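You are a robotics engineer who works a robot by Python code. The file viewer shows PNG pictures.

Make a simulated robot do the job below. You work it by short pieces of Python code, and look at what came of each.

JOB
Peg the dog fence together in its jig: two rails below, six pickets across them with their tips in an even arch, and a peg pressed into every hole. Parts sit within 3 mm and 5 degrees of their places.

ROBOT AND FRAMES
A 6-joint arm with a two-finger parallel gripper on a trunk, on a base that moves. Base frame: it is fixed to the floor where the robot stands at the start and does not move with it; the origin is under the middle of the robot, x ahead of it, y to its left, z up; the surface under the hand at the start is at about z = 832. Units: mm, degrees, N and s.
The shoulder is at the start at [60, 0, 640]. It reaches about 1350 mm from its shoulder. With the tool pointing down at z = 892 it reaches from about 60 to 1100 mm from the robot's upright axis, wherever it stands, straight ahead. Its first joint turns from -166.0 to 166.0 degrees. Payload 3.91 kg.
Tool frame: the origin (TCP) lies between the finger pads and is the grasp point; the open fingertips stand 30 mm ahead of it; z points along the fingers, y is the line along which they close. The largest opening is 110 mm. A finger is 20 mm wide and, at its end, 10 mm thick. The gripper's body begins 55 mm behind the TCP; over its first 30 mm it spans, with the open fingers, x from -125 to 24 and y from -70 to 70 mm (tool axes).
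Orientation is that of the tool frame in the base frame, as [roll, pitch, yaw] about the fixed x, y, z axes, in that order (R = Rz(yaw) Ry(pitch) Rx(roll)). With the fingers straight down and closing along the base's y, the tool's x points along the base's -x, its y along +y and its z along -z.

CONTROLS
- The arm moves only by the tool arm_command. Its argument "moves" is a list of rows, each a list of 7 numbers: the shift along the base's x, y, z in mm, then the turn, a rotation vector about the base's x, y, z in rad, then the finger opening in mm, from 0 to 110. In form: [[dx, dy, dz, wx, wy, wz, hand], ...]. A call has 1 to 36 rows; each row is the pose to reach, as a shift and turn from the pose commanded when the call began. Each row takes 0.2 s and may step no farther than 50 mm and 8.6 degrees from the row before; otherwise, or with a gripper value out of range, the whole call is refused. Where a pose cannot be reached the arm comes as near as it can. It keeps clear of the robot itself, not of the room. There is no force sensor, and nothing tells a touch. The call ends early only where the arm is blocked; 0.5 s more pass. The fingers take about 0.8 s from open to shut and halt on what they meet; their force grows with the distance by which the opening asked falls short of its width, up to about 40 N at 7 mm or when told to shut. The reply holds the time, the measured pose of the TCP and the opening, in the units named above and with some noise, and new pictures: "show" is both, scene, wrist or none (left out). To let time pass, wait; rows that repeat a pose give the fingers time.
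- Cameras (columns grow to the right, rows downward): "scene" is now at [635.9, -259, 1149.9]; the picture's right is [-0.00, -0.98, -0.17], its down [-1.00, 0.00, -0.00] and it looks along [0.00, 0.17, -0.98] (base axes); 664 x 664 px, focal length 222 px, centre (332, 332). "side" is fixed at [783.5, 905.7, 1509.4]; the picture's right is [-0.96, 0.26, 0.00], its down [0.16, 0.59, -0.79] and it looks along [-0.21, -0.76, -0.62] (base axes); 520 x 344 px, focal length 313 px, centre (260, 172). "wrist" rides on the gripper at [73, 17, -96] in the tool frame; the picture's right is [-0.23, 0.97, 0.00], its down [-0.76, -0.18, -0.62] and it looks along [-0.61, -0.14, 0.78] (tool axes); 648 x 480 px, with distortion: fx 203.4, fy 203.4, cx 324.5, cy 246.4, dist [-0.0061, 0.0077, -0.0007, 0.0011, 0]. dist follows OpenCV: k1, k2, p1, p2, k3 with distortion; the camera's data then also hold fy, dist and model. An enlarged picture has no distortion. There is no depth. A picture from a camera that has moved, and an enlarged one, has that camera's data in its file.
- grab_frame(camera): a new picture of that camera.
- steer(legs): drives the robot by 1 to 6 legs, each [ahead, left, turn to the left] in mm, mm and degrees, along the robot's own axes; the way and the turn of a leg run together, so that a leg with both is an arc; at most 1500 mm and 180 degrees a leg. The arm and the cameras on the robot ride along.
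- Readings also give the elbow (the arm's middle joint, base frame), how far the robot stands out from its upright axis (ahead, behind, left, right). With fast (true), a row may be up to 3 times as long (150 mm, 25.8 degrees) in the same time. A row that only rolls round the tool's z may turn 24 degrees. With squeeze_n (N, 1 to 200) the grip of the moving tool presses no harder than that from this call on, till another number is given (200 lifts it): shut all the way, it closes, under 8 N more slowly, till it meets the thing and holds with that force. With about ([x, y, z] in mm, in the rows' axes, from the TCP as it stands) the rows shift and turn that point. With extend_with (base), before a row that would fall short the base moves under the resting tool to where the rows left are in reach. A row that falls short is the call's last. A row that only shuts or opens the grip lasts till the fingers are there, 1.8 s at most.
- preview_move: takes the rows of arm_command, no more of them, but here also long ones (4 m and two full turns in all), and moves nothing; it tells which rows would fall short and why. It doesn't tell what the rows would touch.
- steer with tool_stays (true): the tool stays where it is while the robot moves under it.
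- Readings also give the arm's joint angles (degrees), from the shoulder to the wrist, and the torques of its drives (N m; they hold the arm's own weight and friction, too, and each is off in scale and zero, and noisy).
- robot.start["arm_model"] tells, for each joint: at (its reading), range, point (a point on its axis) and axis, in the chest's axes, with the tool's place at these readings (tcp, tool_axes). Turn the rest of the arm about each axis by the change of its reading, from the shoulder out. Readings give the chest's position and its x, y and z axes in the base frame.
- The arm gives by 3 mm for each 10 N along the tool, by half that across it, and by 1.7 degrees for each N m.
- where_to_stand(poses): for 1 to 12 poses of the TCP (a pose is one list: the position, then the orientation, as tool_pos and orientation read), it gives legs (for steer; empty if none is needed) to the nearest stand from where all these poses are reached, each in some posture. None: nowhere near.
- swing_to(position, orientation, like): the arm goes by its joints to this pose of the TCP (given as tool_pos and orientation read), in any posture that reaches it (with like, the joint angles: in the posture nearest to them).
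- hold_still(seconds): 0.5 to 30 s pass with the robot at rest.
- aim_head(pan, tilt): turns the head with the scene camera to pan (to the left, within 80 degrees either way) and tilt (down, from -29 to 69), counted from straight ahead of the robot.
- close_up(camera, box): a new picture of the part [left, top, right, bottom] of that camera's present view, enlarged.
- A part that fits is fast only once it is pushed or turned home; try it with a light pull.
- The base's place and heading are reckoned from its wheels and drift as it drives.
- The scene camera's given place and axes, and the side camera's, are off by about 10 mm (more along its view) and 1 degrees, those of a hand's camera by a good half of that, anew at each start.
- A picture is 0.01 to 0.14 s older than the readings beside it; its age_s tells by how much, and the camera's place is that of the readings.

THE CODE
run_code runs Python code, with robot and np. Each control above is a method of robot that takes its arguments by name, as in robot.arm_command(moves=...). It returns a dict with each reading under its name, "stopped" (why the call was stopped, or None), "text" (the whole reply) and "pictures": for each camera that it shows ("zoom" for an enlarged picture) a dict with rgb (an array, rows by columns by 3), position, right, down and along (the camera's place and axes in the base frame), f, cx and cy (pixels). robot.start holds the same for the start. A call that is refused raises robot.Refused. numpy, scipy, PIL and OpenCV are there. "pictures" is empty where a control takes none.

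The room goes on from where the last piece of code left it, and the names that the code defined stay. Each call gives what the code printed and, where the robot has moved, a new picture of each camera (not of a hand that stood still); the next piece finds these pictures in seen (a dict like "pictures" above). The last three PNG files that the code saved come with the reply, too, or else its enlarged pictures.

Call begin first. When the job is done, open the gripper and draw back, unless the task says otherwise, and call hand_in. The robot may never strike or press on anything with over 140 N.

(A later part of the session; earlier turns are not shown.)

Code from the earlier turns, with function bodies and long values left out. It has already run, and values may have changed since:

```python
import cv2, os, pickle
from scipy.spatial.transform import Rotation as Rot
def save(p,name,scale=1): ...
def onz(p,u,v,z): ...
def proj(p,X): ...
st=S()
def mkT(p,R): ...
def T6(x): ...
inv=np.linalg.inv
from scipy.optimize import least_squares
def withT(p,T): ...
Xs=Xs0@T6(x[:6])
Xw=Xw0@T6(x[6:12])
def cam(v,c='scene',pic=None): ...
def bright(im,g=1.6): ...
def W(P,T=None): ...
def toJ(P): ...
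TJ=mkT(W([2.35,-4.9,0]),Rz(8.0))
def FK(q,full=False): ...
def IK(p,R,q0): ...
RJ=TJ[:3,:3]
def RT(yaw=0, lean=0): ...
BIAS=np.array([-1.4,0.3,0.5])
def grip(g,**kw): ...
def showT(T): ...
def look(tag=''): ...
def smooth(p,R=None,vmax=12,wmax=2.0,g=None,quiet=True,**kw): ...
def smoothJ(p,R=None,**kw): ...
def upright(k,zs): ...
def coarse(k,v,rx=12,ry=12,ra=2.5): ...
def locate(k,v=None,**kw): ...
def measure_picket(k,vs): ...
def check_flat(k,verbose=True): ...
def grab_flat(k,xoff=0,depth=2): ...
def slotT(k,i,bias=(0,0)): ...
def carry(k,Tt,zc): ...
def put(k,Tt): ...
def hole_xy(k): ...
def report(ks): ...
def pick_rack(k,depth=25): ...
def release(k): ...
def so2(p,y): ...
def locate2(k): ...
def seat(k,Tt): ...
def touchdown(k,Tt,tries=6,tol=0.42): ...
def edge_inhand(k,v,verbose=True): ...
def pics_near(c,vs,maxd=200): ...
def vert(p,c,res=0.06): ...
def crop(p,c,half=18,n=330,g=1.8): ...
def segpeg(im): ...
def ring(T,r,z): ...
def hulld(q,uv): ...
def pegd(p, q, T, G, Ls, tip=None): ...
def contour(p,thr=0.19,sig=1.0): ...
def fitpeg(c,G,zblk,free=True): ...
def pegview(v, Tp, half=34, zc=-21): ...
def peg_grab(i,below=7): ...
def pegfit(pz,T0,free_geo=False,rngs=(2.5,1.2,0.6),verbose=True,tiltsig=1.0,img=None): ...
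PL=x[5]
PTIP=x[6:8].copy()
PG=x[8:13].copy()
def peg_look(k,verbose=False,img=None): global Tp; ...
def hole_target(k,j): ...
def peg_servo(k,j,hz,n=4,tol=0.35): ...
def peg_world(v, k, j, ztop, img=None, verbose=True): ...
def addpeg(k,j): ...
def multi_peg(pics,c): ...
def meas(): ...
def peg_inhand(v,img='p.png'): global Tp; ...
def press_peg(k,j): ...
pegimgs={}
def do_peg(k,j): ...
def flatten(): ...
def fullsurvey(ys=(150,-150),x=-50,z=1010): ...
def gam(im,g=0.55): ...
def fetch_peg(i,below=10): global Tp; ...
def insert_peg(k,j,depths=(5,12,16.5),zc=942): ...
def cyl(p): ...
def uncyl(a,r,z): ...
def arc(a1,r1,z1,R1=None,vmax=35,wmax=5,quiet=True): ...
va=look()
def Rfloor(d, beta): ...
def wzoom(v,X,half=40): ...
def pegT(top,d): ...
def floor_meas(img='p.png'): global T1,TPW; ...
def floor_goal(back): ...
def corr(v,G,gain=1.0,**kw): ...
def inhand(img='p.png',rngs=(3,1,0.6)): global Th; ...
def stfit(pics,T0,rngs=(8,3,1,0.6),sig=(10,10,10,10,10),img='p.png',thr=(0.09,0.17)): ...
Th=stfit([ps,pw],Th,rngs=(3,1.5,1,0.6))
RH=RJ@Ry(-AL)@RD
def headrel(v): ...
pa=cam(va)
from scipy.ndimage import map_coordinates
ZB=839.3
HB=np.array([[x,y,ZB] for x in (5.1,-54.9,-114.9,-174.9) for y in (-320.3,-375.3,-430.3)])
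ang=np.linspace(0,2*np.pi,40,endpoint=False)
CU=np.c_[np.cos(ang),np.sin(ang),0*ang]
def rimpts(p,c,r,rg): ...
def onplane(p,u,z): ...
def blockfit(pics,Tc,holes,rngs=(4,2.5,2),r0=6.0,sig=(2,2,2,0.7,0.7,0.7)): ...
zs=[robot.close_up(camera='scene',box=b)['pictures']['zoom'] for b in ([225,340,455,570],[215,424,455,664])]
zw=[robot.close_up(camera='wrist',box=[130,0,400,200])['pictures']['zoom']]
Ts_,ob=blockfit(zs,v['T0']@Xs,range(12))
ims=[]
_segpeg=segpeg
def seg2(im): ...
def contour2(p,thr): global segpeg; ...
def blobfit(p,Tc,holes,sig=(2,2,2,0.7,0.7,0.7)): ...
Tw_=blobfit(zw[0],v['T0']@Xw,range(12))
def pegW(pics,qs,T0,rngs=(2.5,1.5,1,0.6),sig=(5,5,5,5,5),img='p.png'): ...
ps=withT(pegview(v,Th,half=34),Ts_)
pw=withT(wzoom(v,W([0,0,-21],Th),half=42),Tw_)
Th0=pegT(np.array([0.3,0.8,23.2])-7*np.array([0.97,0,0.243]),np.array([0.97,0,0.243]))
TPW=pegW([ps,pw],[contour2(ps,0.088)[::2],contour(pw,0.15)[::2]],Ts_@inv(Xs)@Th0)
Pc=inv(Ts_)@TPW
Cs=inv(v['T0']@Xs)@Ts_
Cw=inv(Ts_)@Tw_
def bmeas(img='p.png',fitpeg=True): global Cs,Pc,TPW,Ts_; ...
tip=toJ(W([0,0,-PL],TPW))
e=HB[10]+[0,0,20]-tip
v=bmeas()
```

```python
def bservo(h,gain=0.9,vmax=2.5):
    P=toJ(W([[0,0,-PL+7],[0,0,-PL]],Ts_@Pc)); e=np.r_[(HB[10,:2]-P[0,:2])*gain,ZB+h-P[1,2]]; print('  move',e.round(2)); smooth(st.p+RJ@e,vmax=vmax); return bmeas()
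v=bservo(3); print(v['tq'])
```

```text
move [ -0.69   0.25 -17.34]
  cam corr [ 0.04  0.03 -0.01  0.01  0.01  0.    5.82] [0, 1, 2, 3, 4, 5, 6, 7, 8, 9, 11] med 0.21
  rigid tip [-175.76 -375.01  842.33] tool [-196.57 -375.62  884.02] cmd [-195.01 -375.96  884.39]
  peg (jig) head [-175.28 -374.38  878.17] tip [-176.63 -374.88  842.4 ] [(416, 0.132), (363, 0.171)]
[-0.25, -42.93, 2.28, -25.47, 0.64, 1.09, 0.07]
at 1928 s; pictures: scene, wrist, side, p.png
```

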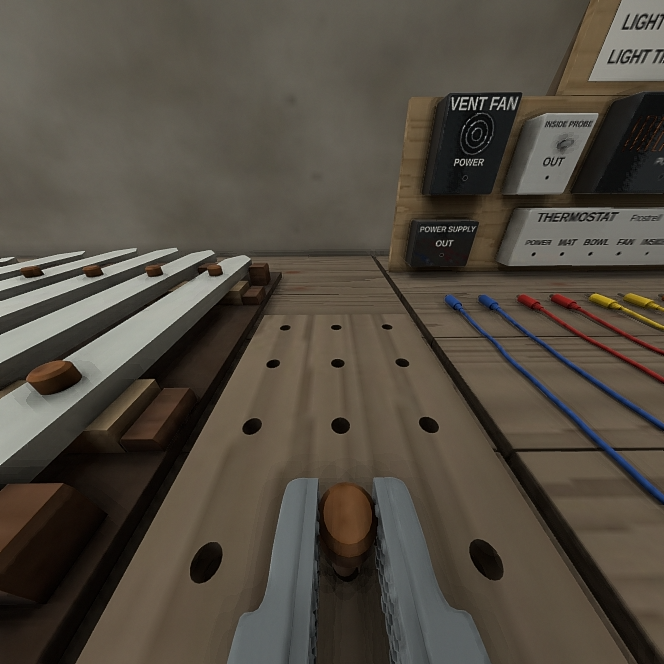

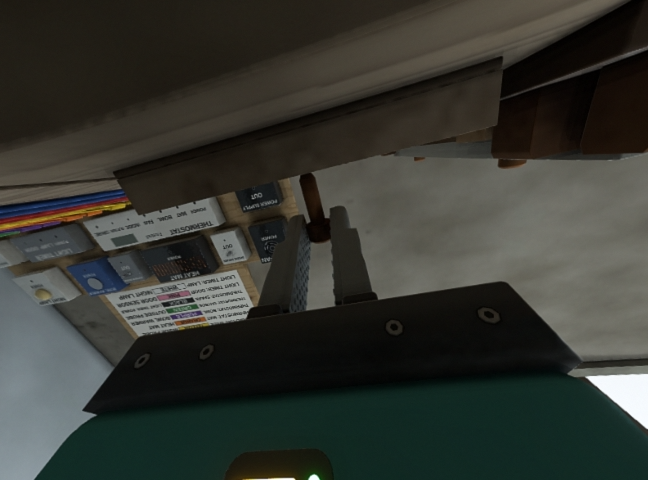

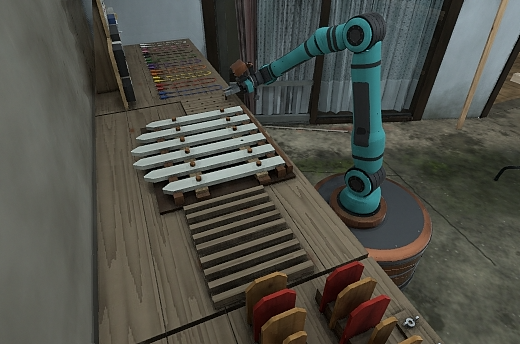

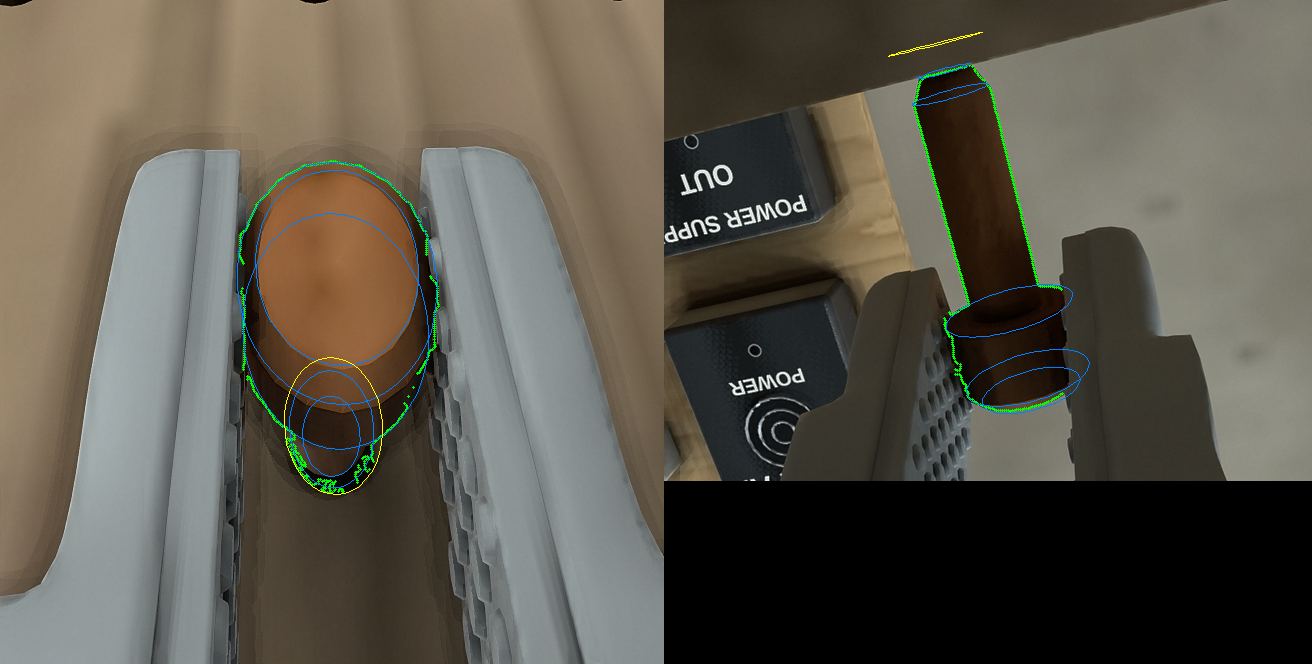

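```python
v=bservo(1.5,gain=0.7,vmax=1); 
for dz in (5,5):
    smooth(st.p+[0,0,-dz],vmax=1.2); v=bmeas(); lag=toJ((Ts_@inv(Xs))[:3,3])[2]-st.p[2]; print('  lag %.2f'%lag,v['tq']); assert lag<1.2
```

```text
move [ 0.52 -0.29 -1.53]
  cam corr [-0.11  0.04  0.06 -0.    0.01 -0.    5.83] [0, 1, 2, 3, 4, 5, 6, 7, 8, 9, 10, 11] med 0.22
  rigid tip [-175.05 -375.81  840.07] tool [-195.86 -376.42  881.76] cmd [-194.48 -376.25  882.86]
  peg (jig) head [-174.42 -375.24  875.5 ] tip [-176.53 -375.56  839.76] [(373, 0.12), (317, 0.11)]
  cam corr [ 0.11 -0.05 -0.01 -0.01 -0.01  0.    5.83] [0, 1, 2, 3, 4, 5, 6, 7, 8, 9, 10, 11] med 0.22
  rigid tip [-174.84 -375.83  836.21] tool [-195.64 -376.45  877.91] cmd [-194.48 -376.25  877.86]
  peg (jig) head [-174.22 -375.27  871.66] tip [-175.94 -375.72  835.91] [(374, 0.116), (267, 0.145)]
  lag 0.05 [-0.12, -43.04, 2.29, -25.31, 0.58, 1.09, 0.11]
  cam corr [-0.03 -0.01  0.02 -0.01 -0.01 -0.    5.82] [0, 1, 2, 3, 4, 5, 6, 7, 8, 9, 11] med 0.23
  rigid tip [-174.94 -375.79  830.81] tool [-195.73 -376.41  872.5 ] cmd [-194.48 -376.25  872.86]
  peg (jig) head [-174.36 -375.28  866.34] tip [-175.3  -375.81  830.55] [(338, 0.169), (214, 0.165)]
  lag -0.35 [-0.31, -43.81, 2.25, -25.28, 0.59, 1.07, 0.08]
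at 1934 s; pictures: scene, wrist, side, p.png
```

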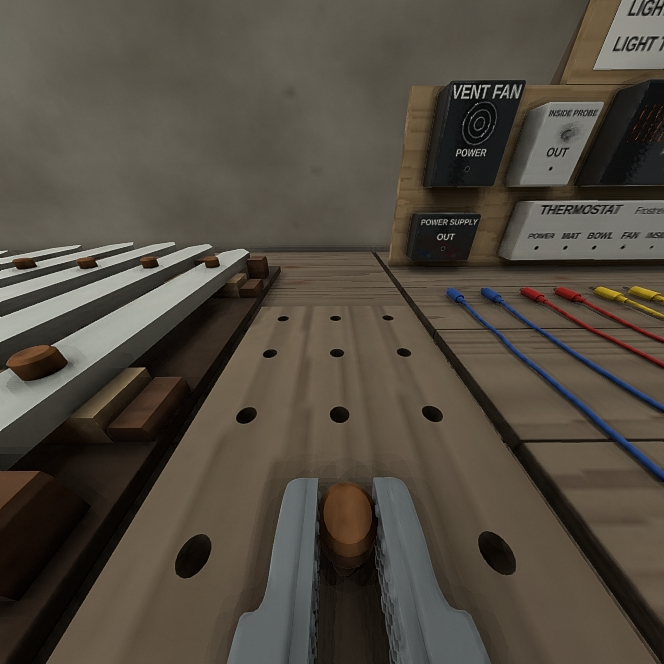

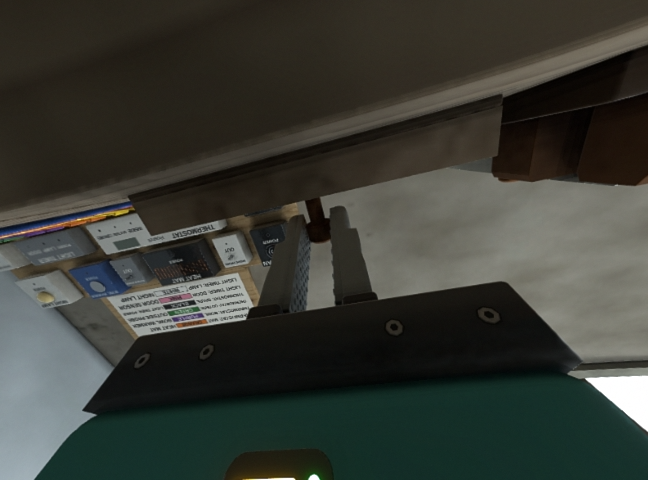

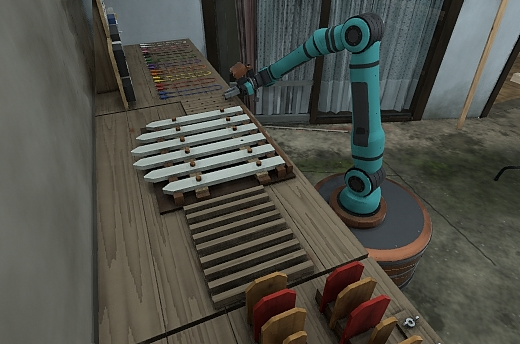

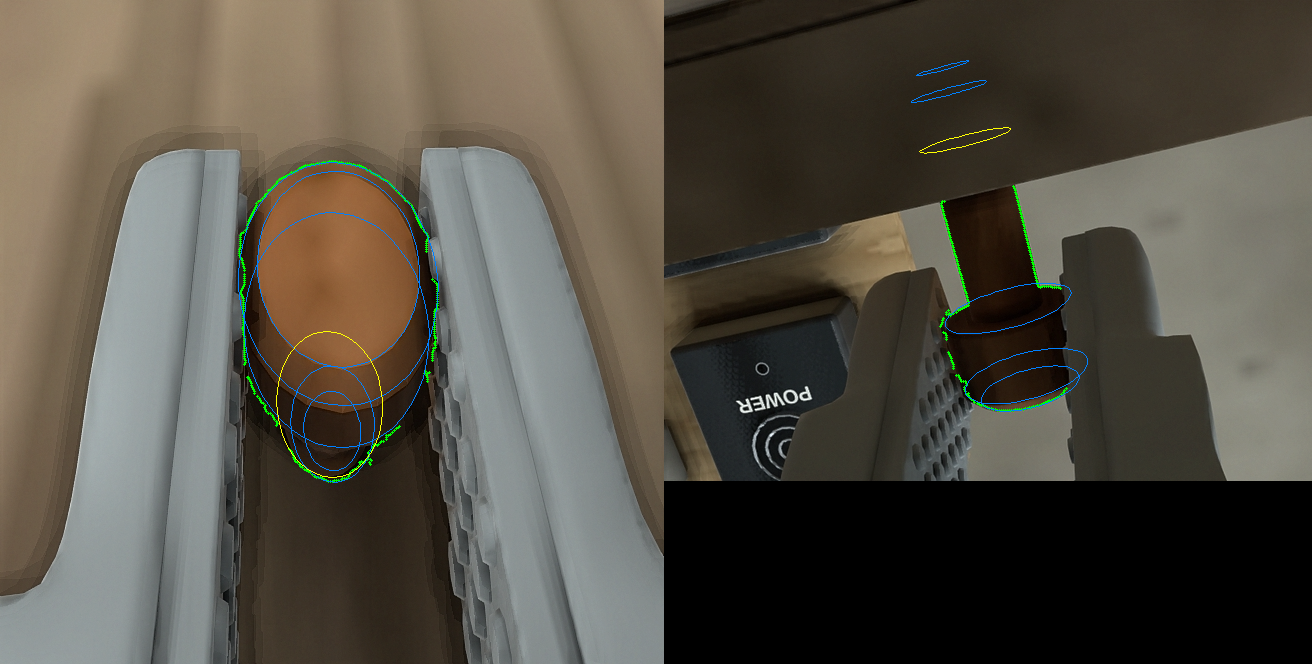

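```python
smooth(st.p+[0,0,-5.5],vmax=1.2); v=bmeas(); lag=toJ((Ts_@inv(Xs))[:3,3])[2]-st.p[2]; print('  lag %.2f'%lag,v['tq']); assert lag<1.2
grip(20,quiet=True); grip(34); robot.hold_still(seconds=0.6)
smooth(st.p+RJ@[-10,0,30],vmax=4)
r=smooth(st.p+RJ@[-10,0,30],vmax=8,quiet=False)
```

```text
cam corr [-0.   -0.05 -0.08 -0.    0.   -0.    5.82] [0, 1, 2, 3, 4, 5, 6, 7, 8, 9, 11] med 0.22
  rigid tip [-174.97 -375.69  825.1 ] tool [-195.77 -376.31  866.79] cmd [-194.48 -376.25  867.36]
  peg (jig) head [-174.3  -375.22  860.55] tip [-175.2  -375.75  824.76] [(309, 0.162), (207, 0.18)]
  lag -0.56 [-0.1, -43.97, 2.58, -25.18, 0.55, 1.11, 0.09]
t=1937.5 pos [561.4, -504.1, 867.2] ori [179.0, 76.0, -172.9] gap 34.4 J [60.3, 9.9, 0.0, 117.7, 91.9, 64.5, -125.3] T [-0.18, -43.51, 2.53, -24.44, 0.64, 1.2, 0.05] stop None
t=1942.4 pos [541.8, -507.5, 927.1] ori [179.0, 76.0, -173.0] gap 34.4 J [62.0, 6.3, 0.0, 115.0, 88.0, 65.9, -118.4] T [-0.05, -40.44, 2.42, -26.43, 0.6, 1.0, 0.09] stop None
at 1942 s; pictures: scene, wrist, side, p.png
```

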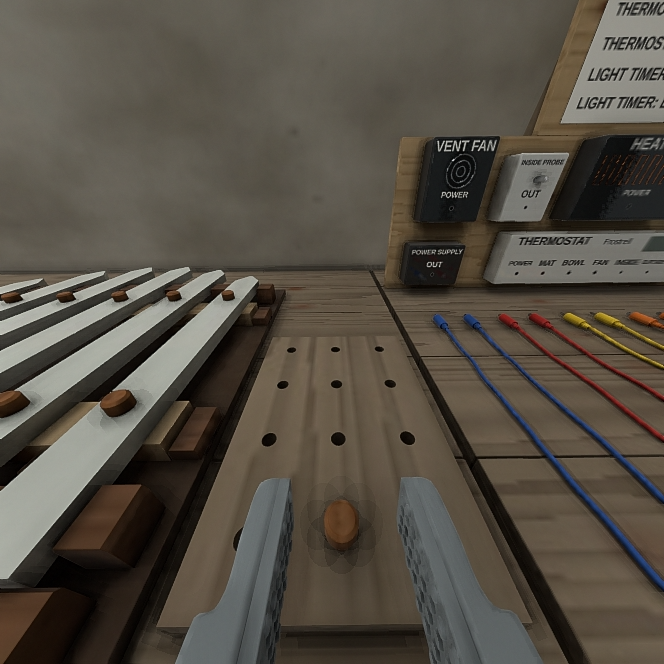

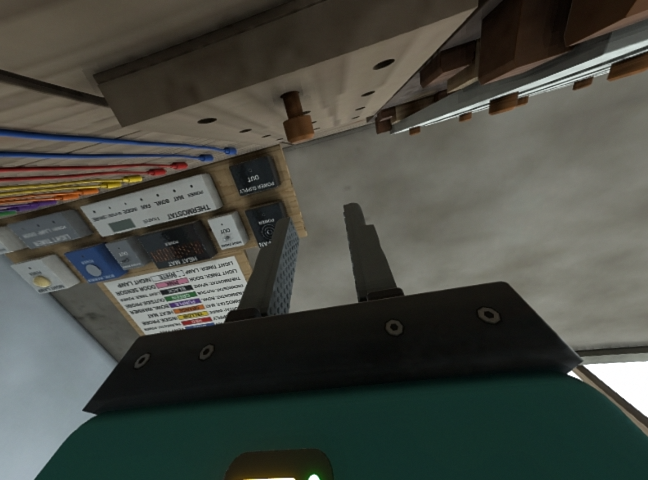

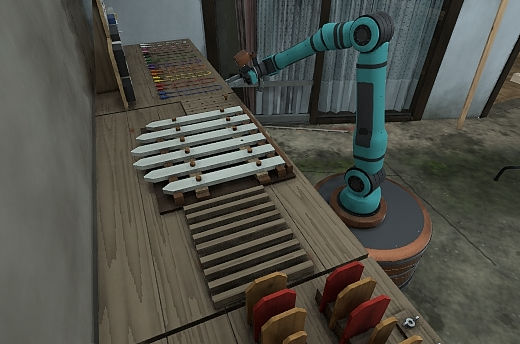

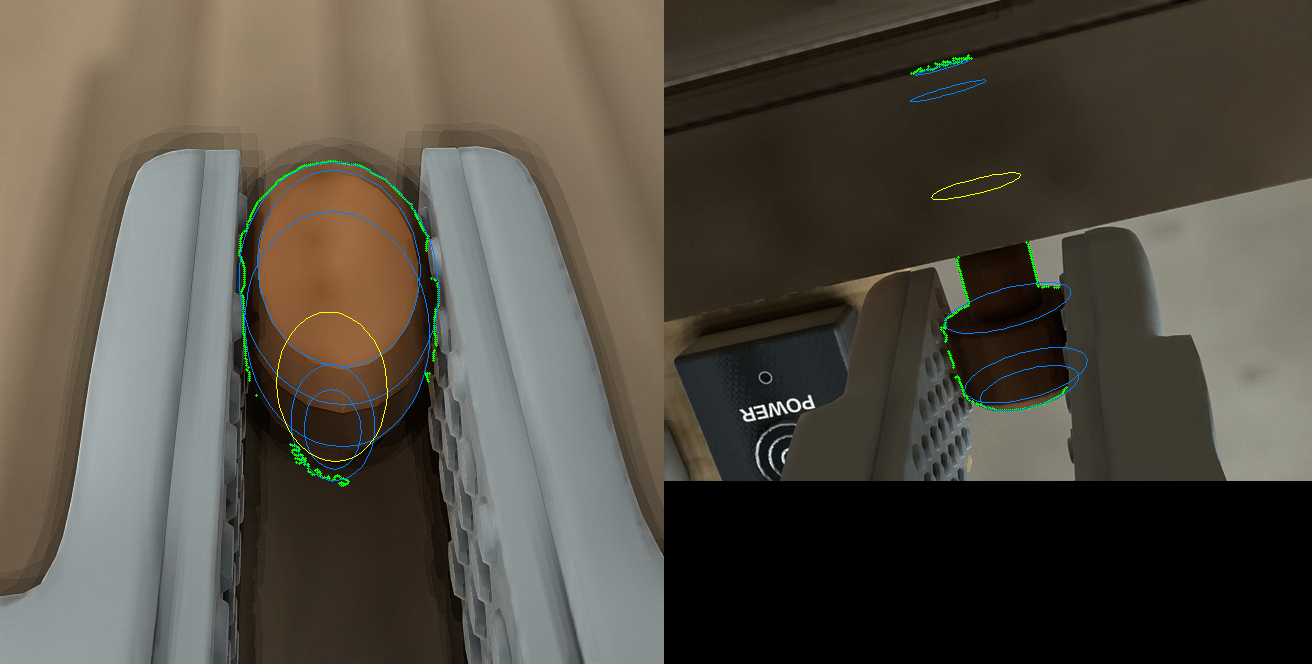

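```python
smooth(W([-200,-375,1000]),vmax=15,g=30)
smoothJ([-175,-376,990],RT(0),vmax=15,wmax=5)
smoothJ([-175,-376.5,930],RT(0),vmax=12)
v=meas(); print(showT(v['T']),toJ(st.p+BIAS))
T0=inv(v['T'])@TJ@mkT([-174.9,-375.3,865.75],np.eye(3))
ps=pegview(v,T0,half=30,zc=-14); pw=wzoom(v,W([0,0,-14],T0),half=40)
T1=stfit([ps,pw],T0,rngs=(2,1,0.6),sig=(2,2,0.5,1,1),thr=(0.19,0.19)); print(toJ(W([[0,0,0],[0,0,-26]],v['T']@T1)).round(2))
```

```text
xyz [-175.32 -376.04  929.39] rpy [180.     0.16 179.99] [-175.  -376.5  930. ]
  head centre [-0.54  1.13 70.76] tip [ -0.48   1.28 106.56] axis [0.002 0.004 1.   ] [(338, 0.109), (178, 0.186)]
[[-174.6  -374.94  865.63]
 [-174.57 -374.83  839.63]]
at 1952 s; pictures: scene, wrist, side, p.png
```

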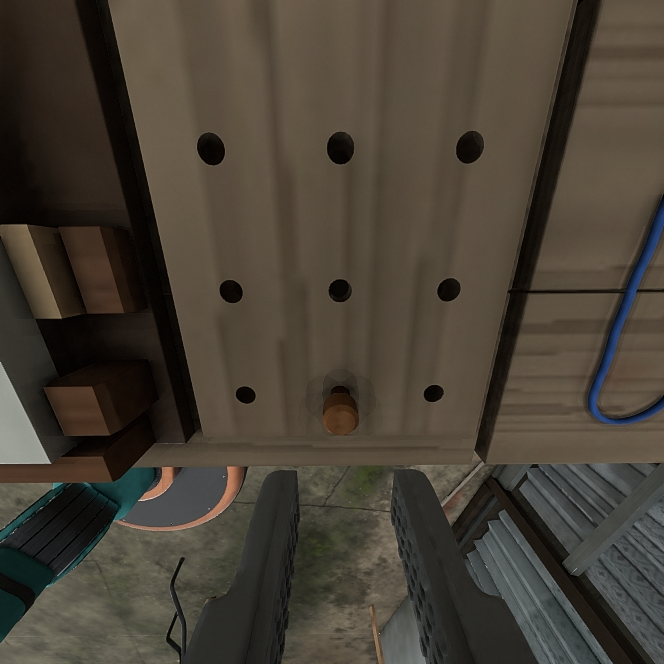

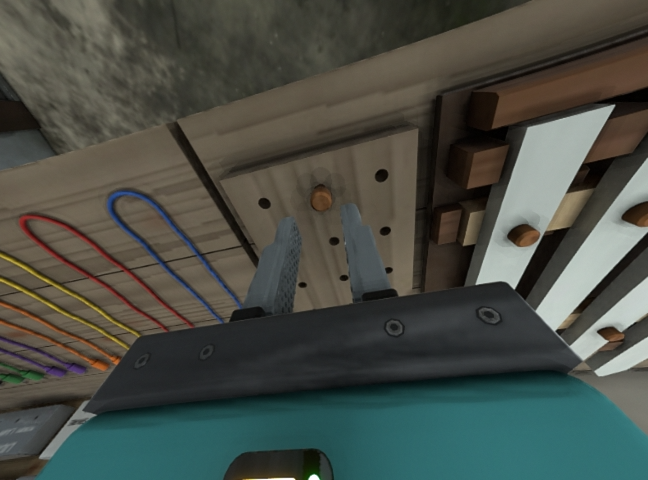

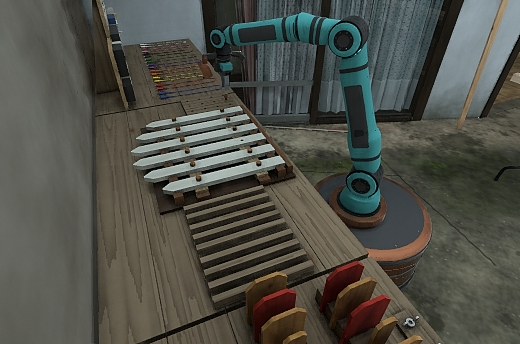

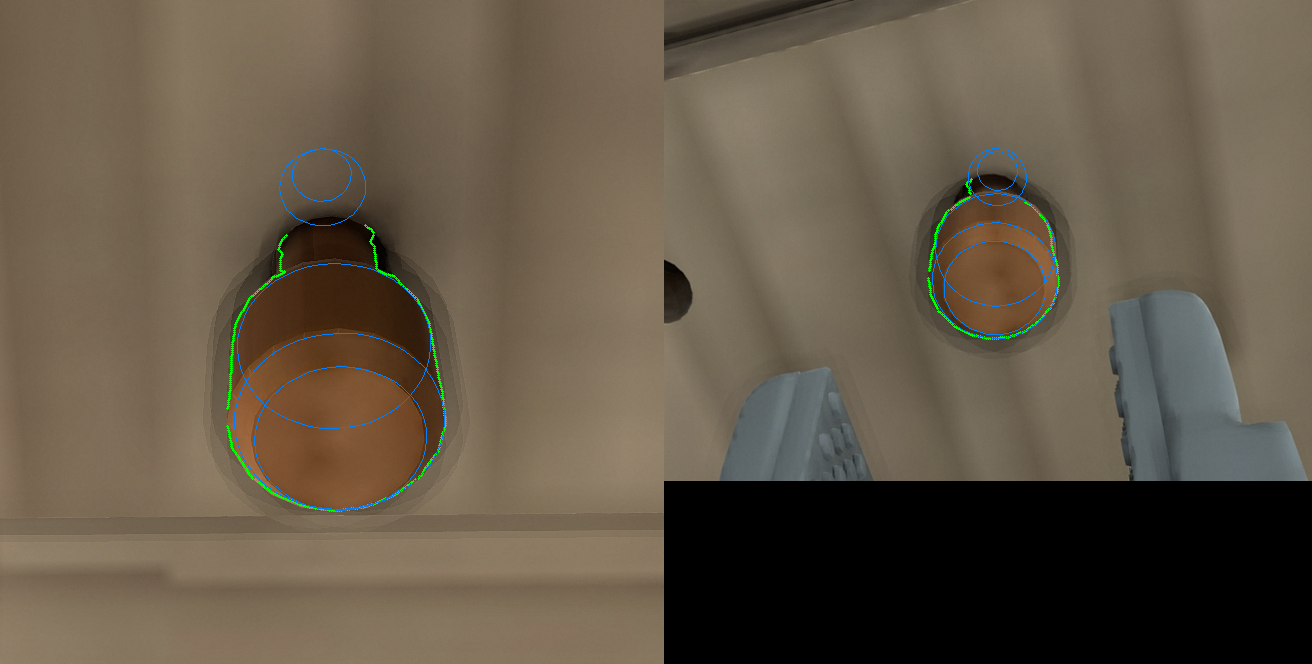

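```python
fetch_peg(10,below=10)
insert_peg('long2',0)
```

```text
err [ 0.01  0.05 -1.15] [-0.01  0.16  0.01]
   err [-0.4   0.    0.35] [-0.01  0.16  0.01]
  peg top [0.11 1.07 8.27] tip [ 0.31  1.83 51.06] tilt [1.02 0.11] 325 0.027 
  slip 0.3
  peg top [0.09 1.08 8.27] tip [ 0.25  1.81 51.06] tilt [-0.03 -0.06] 326 0.031 
  slip -0.0
   err [ 0.07  0.15 -3.89]
   err [-0.15 -0.24  0.79]
   depth 4.8 lag 0.2
   depth 10.7 lag 1.4
   depth 15.9 lag 2.0
at 1995 s; pictures: scene, wrist, side, p.png
```

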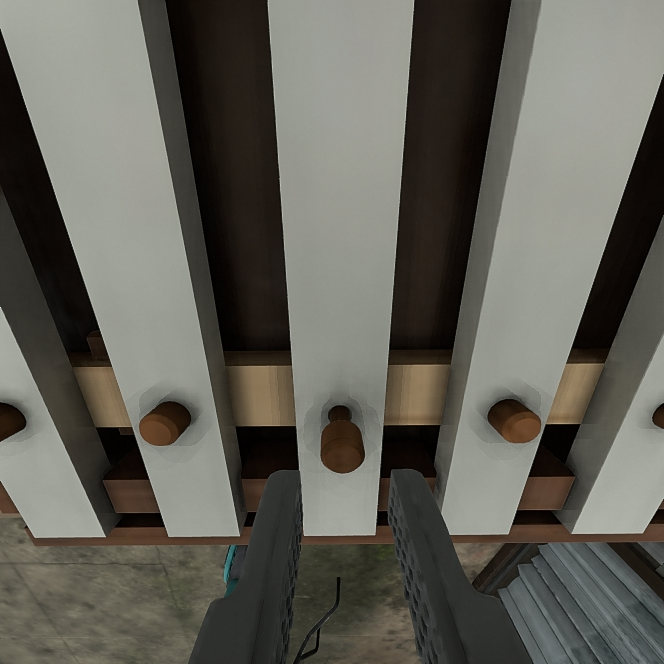

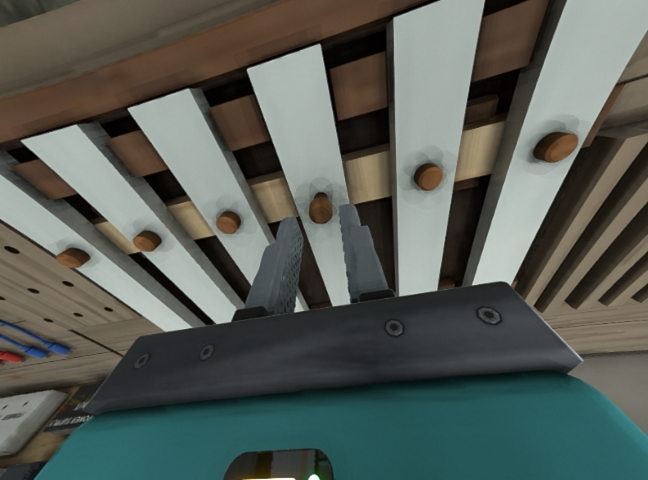

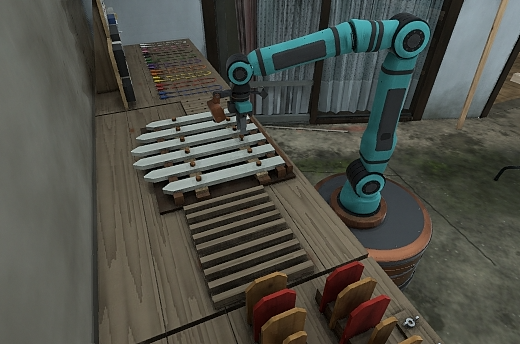

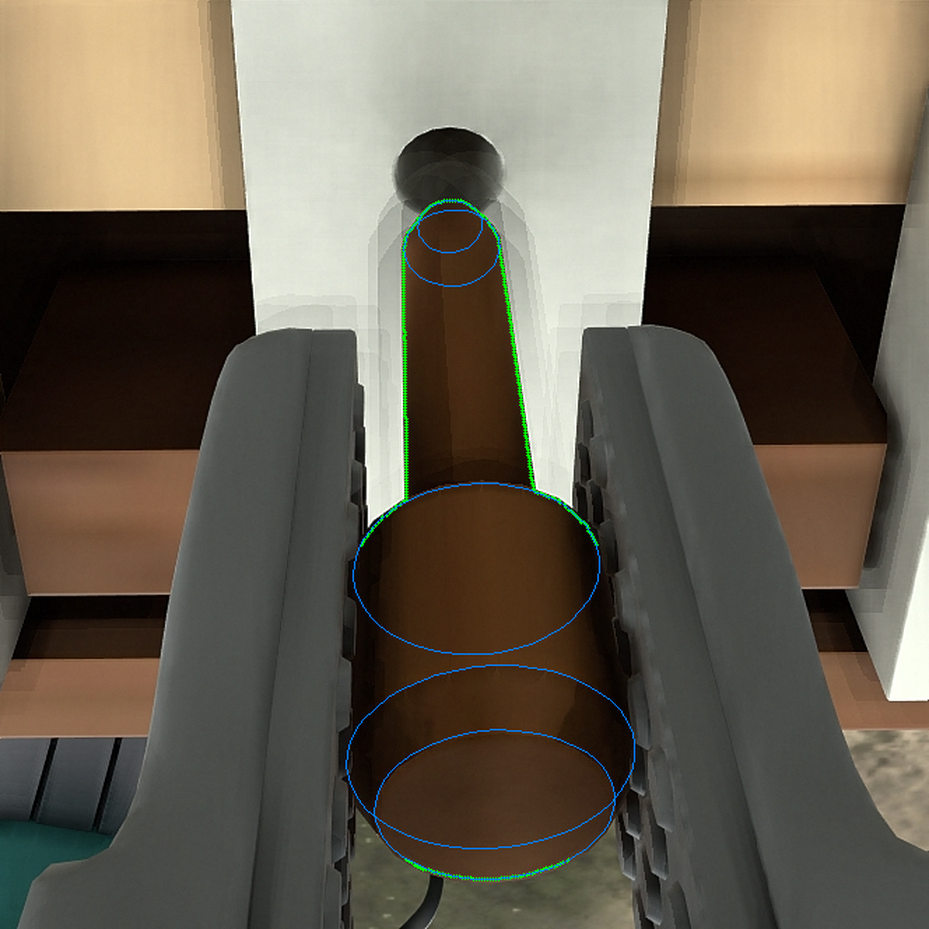

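```python
press_peg('long2',0)
save(pegimgs[('long2',0)],'q.png')
```

```text
peg long2 0 top [-104.08   41.79  896.53] head above picket 16.01 510 0.082
   press 28.8/3N 27.0/7N 25.7/13N 24.8/20N 21.4/19N 17.8/17N 15.2/18N 13.6/23N 13.5/31N 13.5/39N
  peg long2 0 top [-104.08   42.    881.62] head above picket 1.10 406 0.071
at 2019 s; pictures: scene, wrist, side, q.png
```

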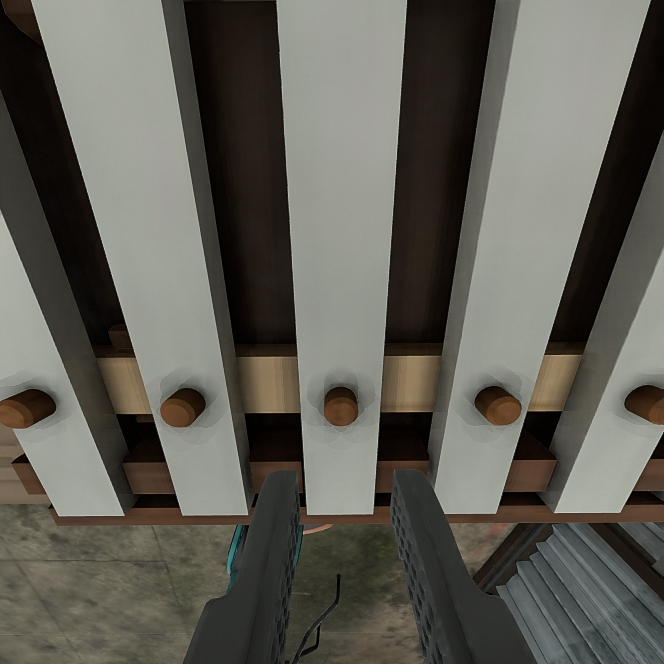

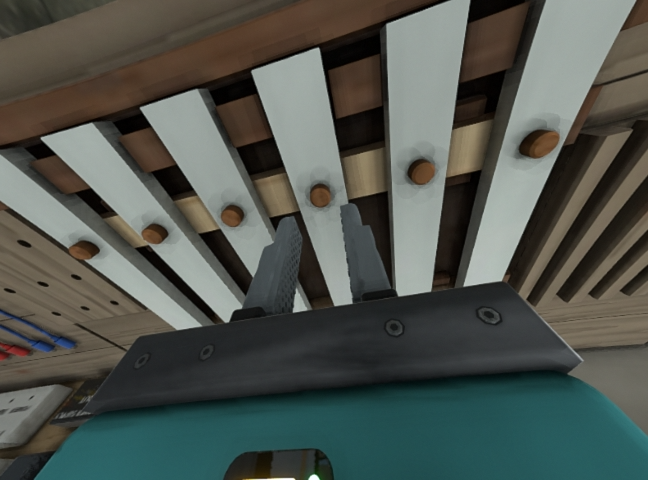

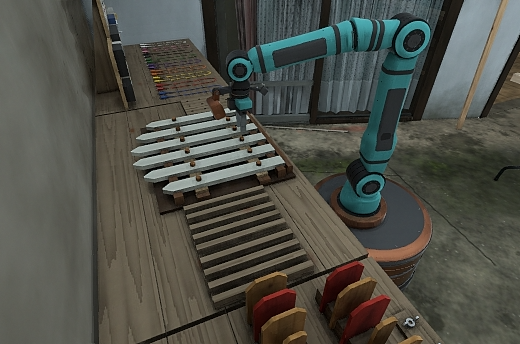

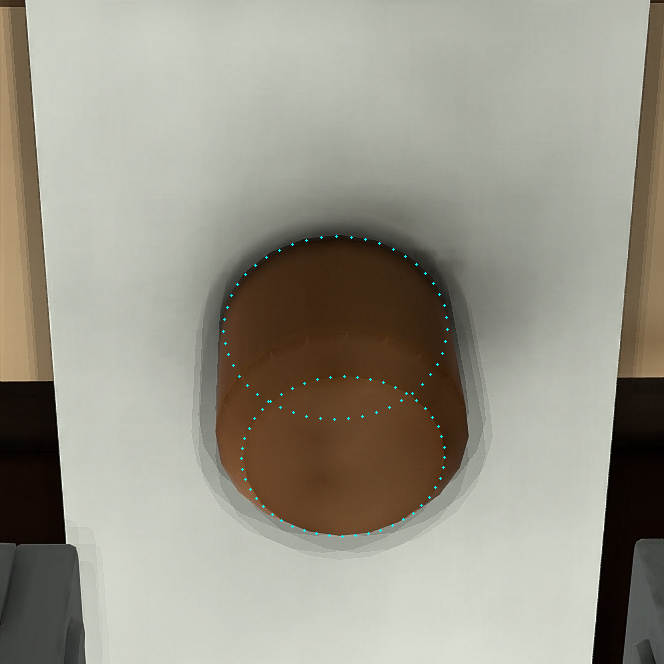

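```python
smooth(st.p+[0,0,50],vmax=15)
vs=fullsurvey()
```

```text
short1 xyz [  -0.85 -209.98  860.62] rpy [0.   0.   0.12]   rail2 off [ 0.84 -0.16]  rail1 off [0.79 0.17]
short2 xyz [ -1.33 210.5  860.62] rpy [-0.    0.    0.02]   rail2 off [0.17 0.49]  rail1 off [0.47 0.49]
mid1 xyz [  21.92 -126.44  860.62] rpy [-0.   -0.   -0.05]   rail2 off [ 0.17 -0.29]  rail1 off [ 0.19 -0.58]
mid2 xyz [ 22.02 126.44 860.62] rpy [0.   0.   0.01]   rail2 off [0.16 0.45]  rail1 off [0.39 0.4 ]
long1 xyz [ 35.18 -41.81 860.62] rpy [-0.    0.    0.03]   rail2 off [0.09 0.14]  rail1 off [0.18 0.16]
long2 xyz [ 35.18  42.05 860.62] rpy [-0.    0.    0.12]   rail2 off [ 0.05 -0.21]  rail1 off [0.21 0.13]
xyz [104.68   0.06 841.68] rpy [ 0.    0.   90.02] xyz [-105.19   -0.03  841.68] rpy [ 0.    0.   89.98]
at 2026 s; pictures: scene, wrist, side, s.png
```

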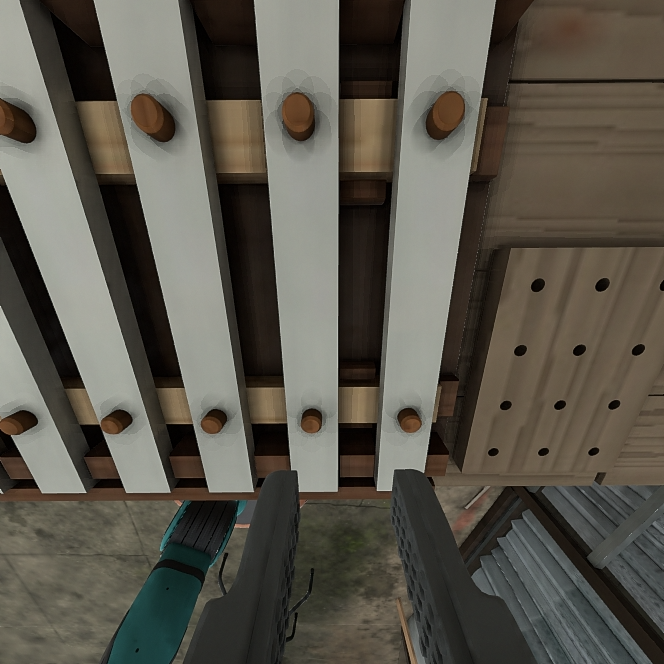

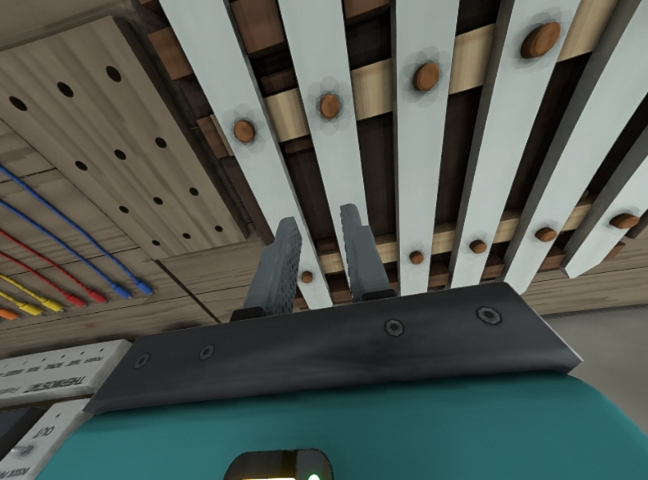

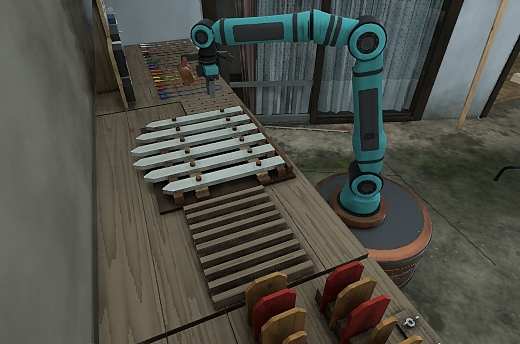

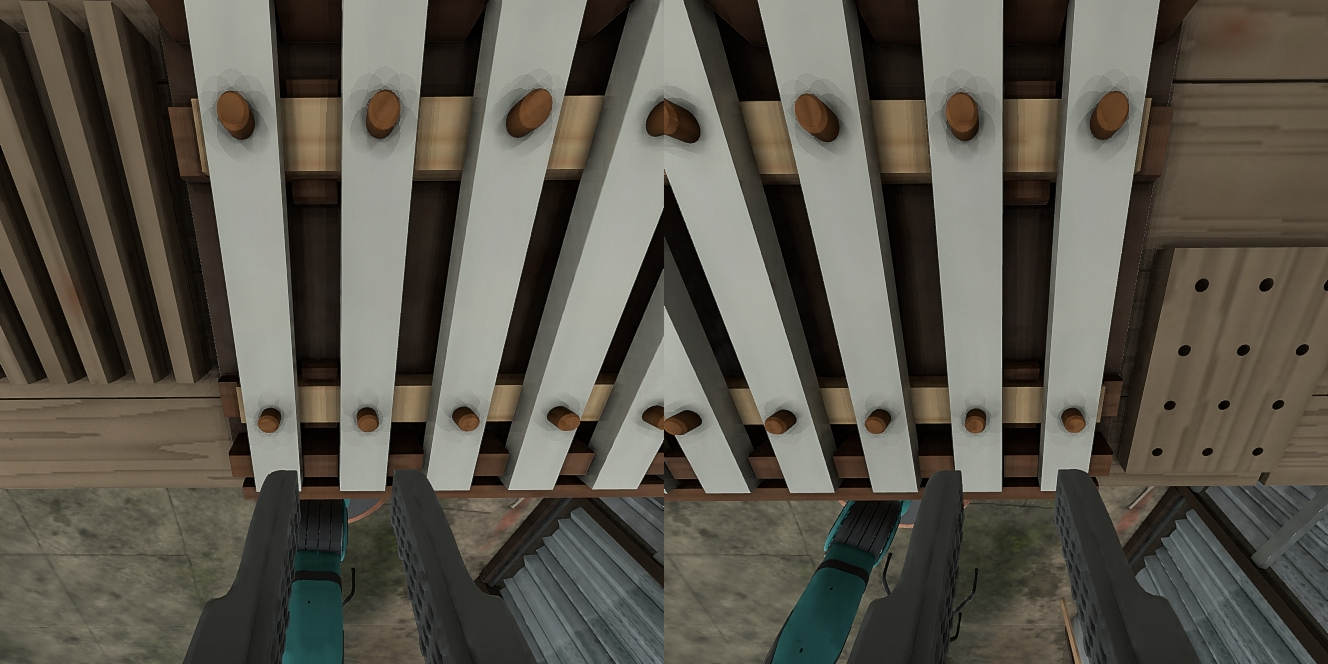

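```python
q=np.array(vs[-1]['J']); pS=st.p.copy(); RS=st.R.copy(); pE=W([-200,-90,1020])-BIAS
for t in np.linspace(0,1,9):
    R=Rot.from_rotvec(Rot.from_matrix(RH@RS.T).as_rotvec()*t).as_matrix()@RS; q=IK(pS+(pE-pS)*t,R,q); T,P,A=FK(q,True); print(q.round(0),toJ(P[4]).round(0))
q=IK(W([-200,-90,921]),RH,q); print(q.round(0),toJ(W(Xw[:3,3],FK(q))))
smooth(pE,RH,vmax=20,wmax=4)
r=smoothJ([-200,-90,940],RH,vmax=10,quiet=False)
```

```text
[ 23.   7.   0.  89.   0.  84. -31.] [ -49. -151. 1215.]
[ 25.   2.   0.  94.   5.  75. -34.] [-101. -143. 1213.]
[ 27.  -2.   0. 100.  12.  67. -38.] [-153. -136. 1206.]
[ 29.  -6.   0. 105.  20.  59. -44.] [-203. -128. 1193.]
[ 32. -10.   0. 111.  30.  53. -53.] [-250. -121. 1176.]
[ 35. -14.   0. 116.  43.  48. -64.] [-294. -113. 1154.]
[ 38. -17.   0. 121.  58.  45. -77.] [-333. -105. 1129.]
[ 41. -19.   0. 126.  73.  46. -91.] [-368.  -98. 1100.]
[  44.  -21.    0.  131.   88.   50. -104.] [-398.  -90. 1069.]
[  44.  -17.    0.  139.   98.   50. -120.] [-303.864  -69.717  873.063]
t=2035.8 pos [519.0, -221.7, 939.4] ori [179.7, 75.9, -172.5] gap 29.9 J [43.7, -18.1, 0.0, 137.4, 96.3, 49.8, -116.6] T [-0.55, -7.49, 2.5, -27.18, 0.54, 0.86, 0.0] stop None
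at 2036 s; pictures: scene, wrist, side
```

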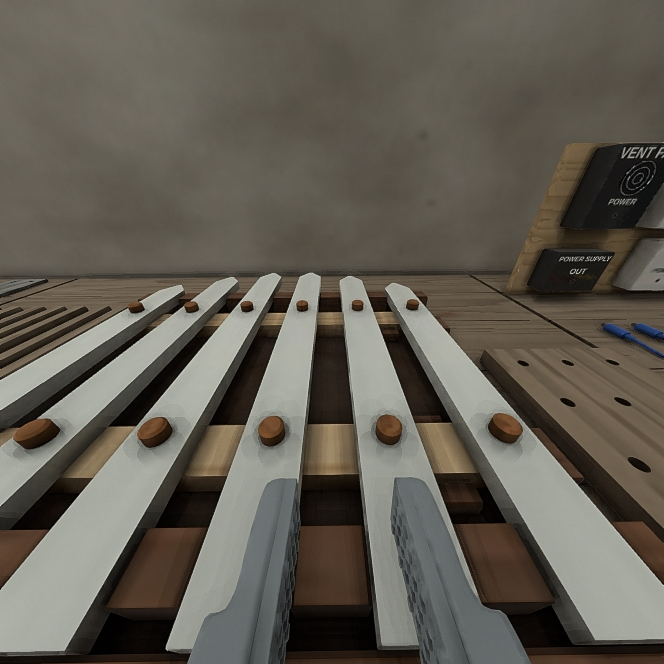

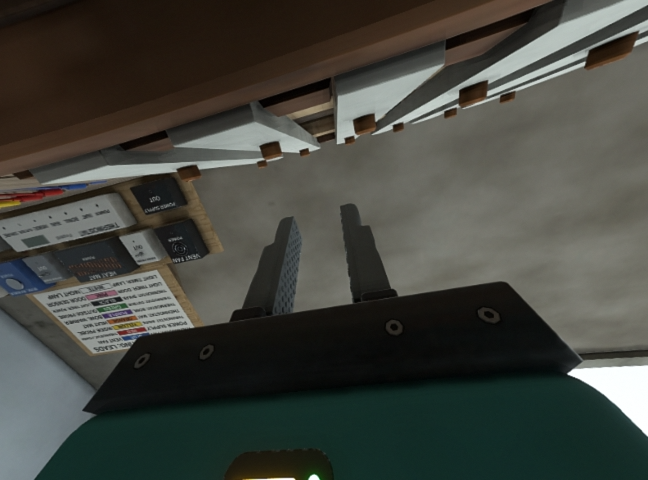

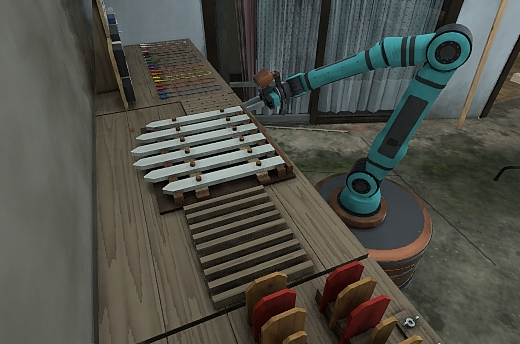

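```python
smoothJ([-204,-60,922],RH,vmax=6)
v=look(); rows=[]
for j in (1,0):
    row=[]
    for k in ['short2','mid2','long2','long1','mid1','short1']:
        tg=hole_target(k,j); X=W(W(tg+[0,0,5]),inv(v['T0'])); z=wzoom(v,X,half=10); pz=withT(z,v['T0']@Xw)
        # upright crop in the plane across the line of sight
        c=W(tg+[0,0,5]); d=c-pz['position']; d[2]=0; d/=np.linalg.norm(d); e=np.cross(d,[0,0,1.])
        g=np.linspace(-18,18,220); P=c+g[None,:,None]*e-g[:,None,None]*np.array([0,0,1.]); u=proj(pz,P.reshape(-1,3)).reshape(220,220,2).astype(np.float32)-0.5
        row.append(gam(cv2.remap(pz['rgb'],u[...,0],u[...,1],cv2.INTER_CUBIC),0.7))
    rows.append(np.hstack(row))
save(np.vstack(rows),'heads.png')
```

```text
at 2038 s; pictures: scene, wrist, side, heads.png
```

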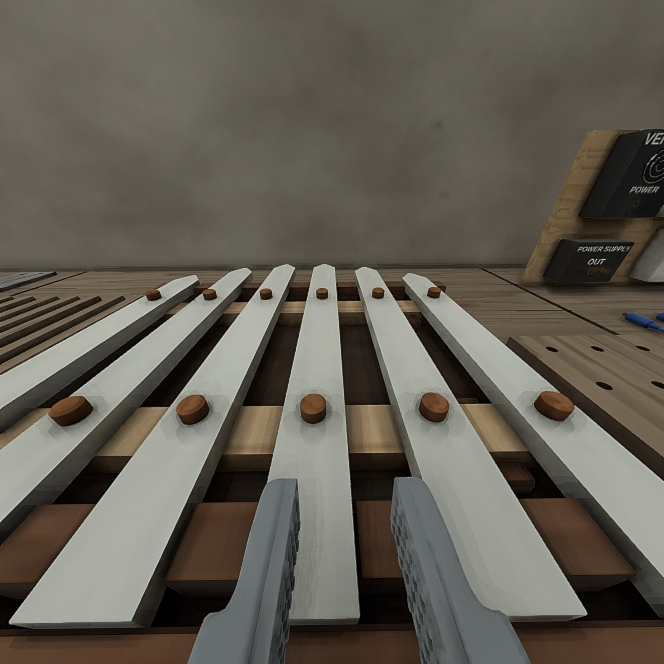

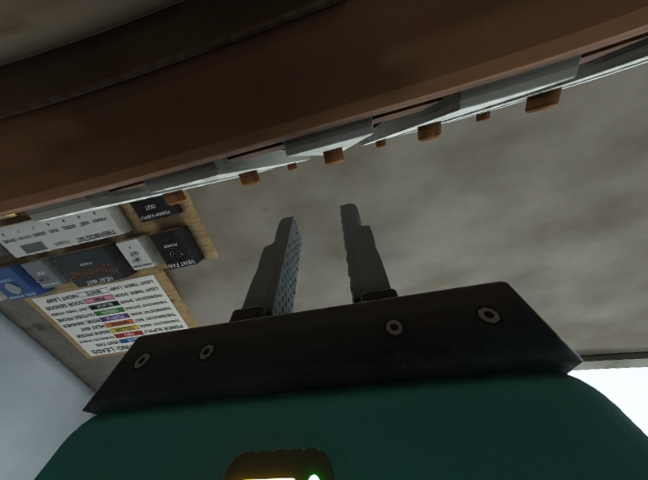

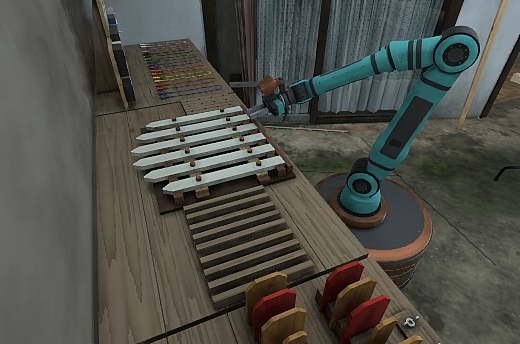

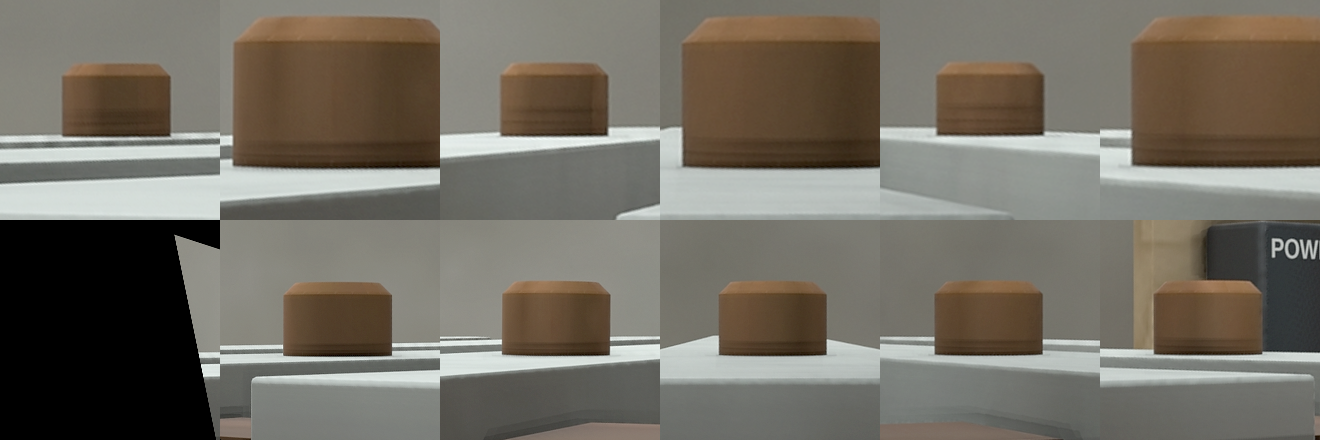

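```python
print(IK(W([-204,-10,922]),RH,np.array(v['J'])).round(0))
r=smoothJ([-204,-10,922],RH,vmax=8,quiet=False)
v=look(); rows=[]
for j in (1,0):
    row=[]
    for k in ['short2','mid2','long2','long1','mid1','short1']:
        tg=hole_target(k,j); X=W(W(tg+[0,0,5]),inv(v['T0'])); z=wzoom(v,X,half=10); pz=withT(z,v['T0']@Xw)
        c=W(tg+[0,0,5]); d=c-pz['position']; d[2]=0; d/=np.linalg.norm(d); e=np.cross(d,[0,0,1.])
        g=np.linspace(-18,18,220); P=c+g[None,:,None]*e-g[:,None,None]*np.array([0,0,1.]); u=proj(pz,P.reshape(-1,3)).reshape(220,220,2).astype(np.float32)-0.5
        row.append(gam(cv2.remap(pz['rgb'],u[...,0],u[...,1],cv2.INTER_CUBIC),0.7))
    rows.append(np.hstack(row))
save(np.vstack(rows),'heads.png')
```

```text
[  35.  -24.    0.  144.  102.   42. -118.]
t=2040.9 pos [503.1, -142.6, 919.4] ori [179.9, 75.9, -172.2] gap 29.9 J [34.8, -24.4, 0.0, 143.6, 101.7, 42.1, -118.3] T [-0.72, 0.58, 2.18, -27.26, 0.31, 0.87, 0.09] stop None
at 2041 s; pictures: scene, wrist, side, heads.png
```

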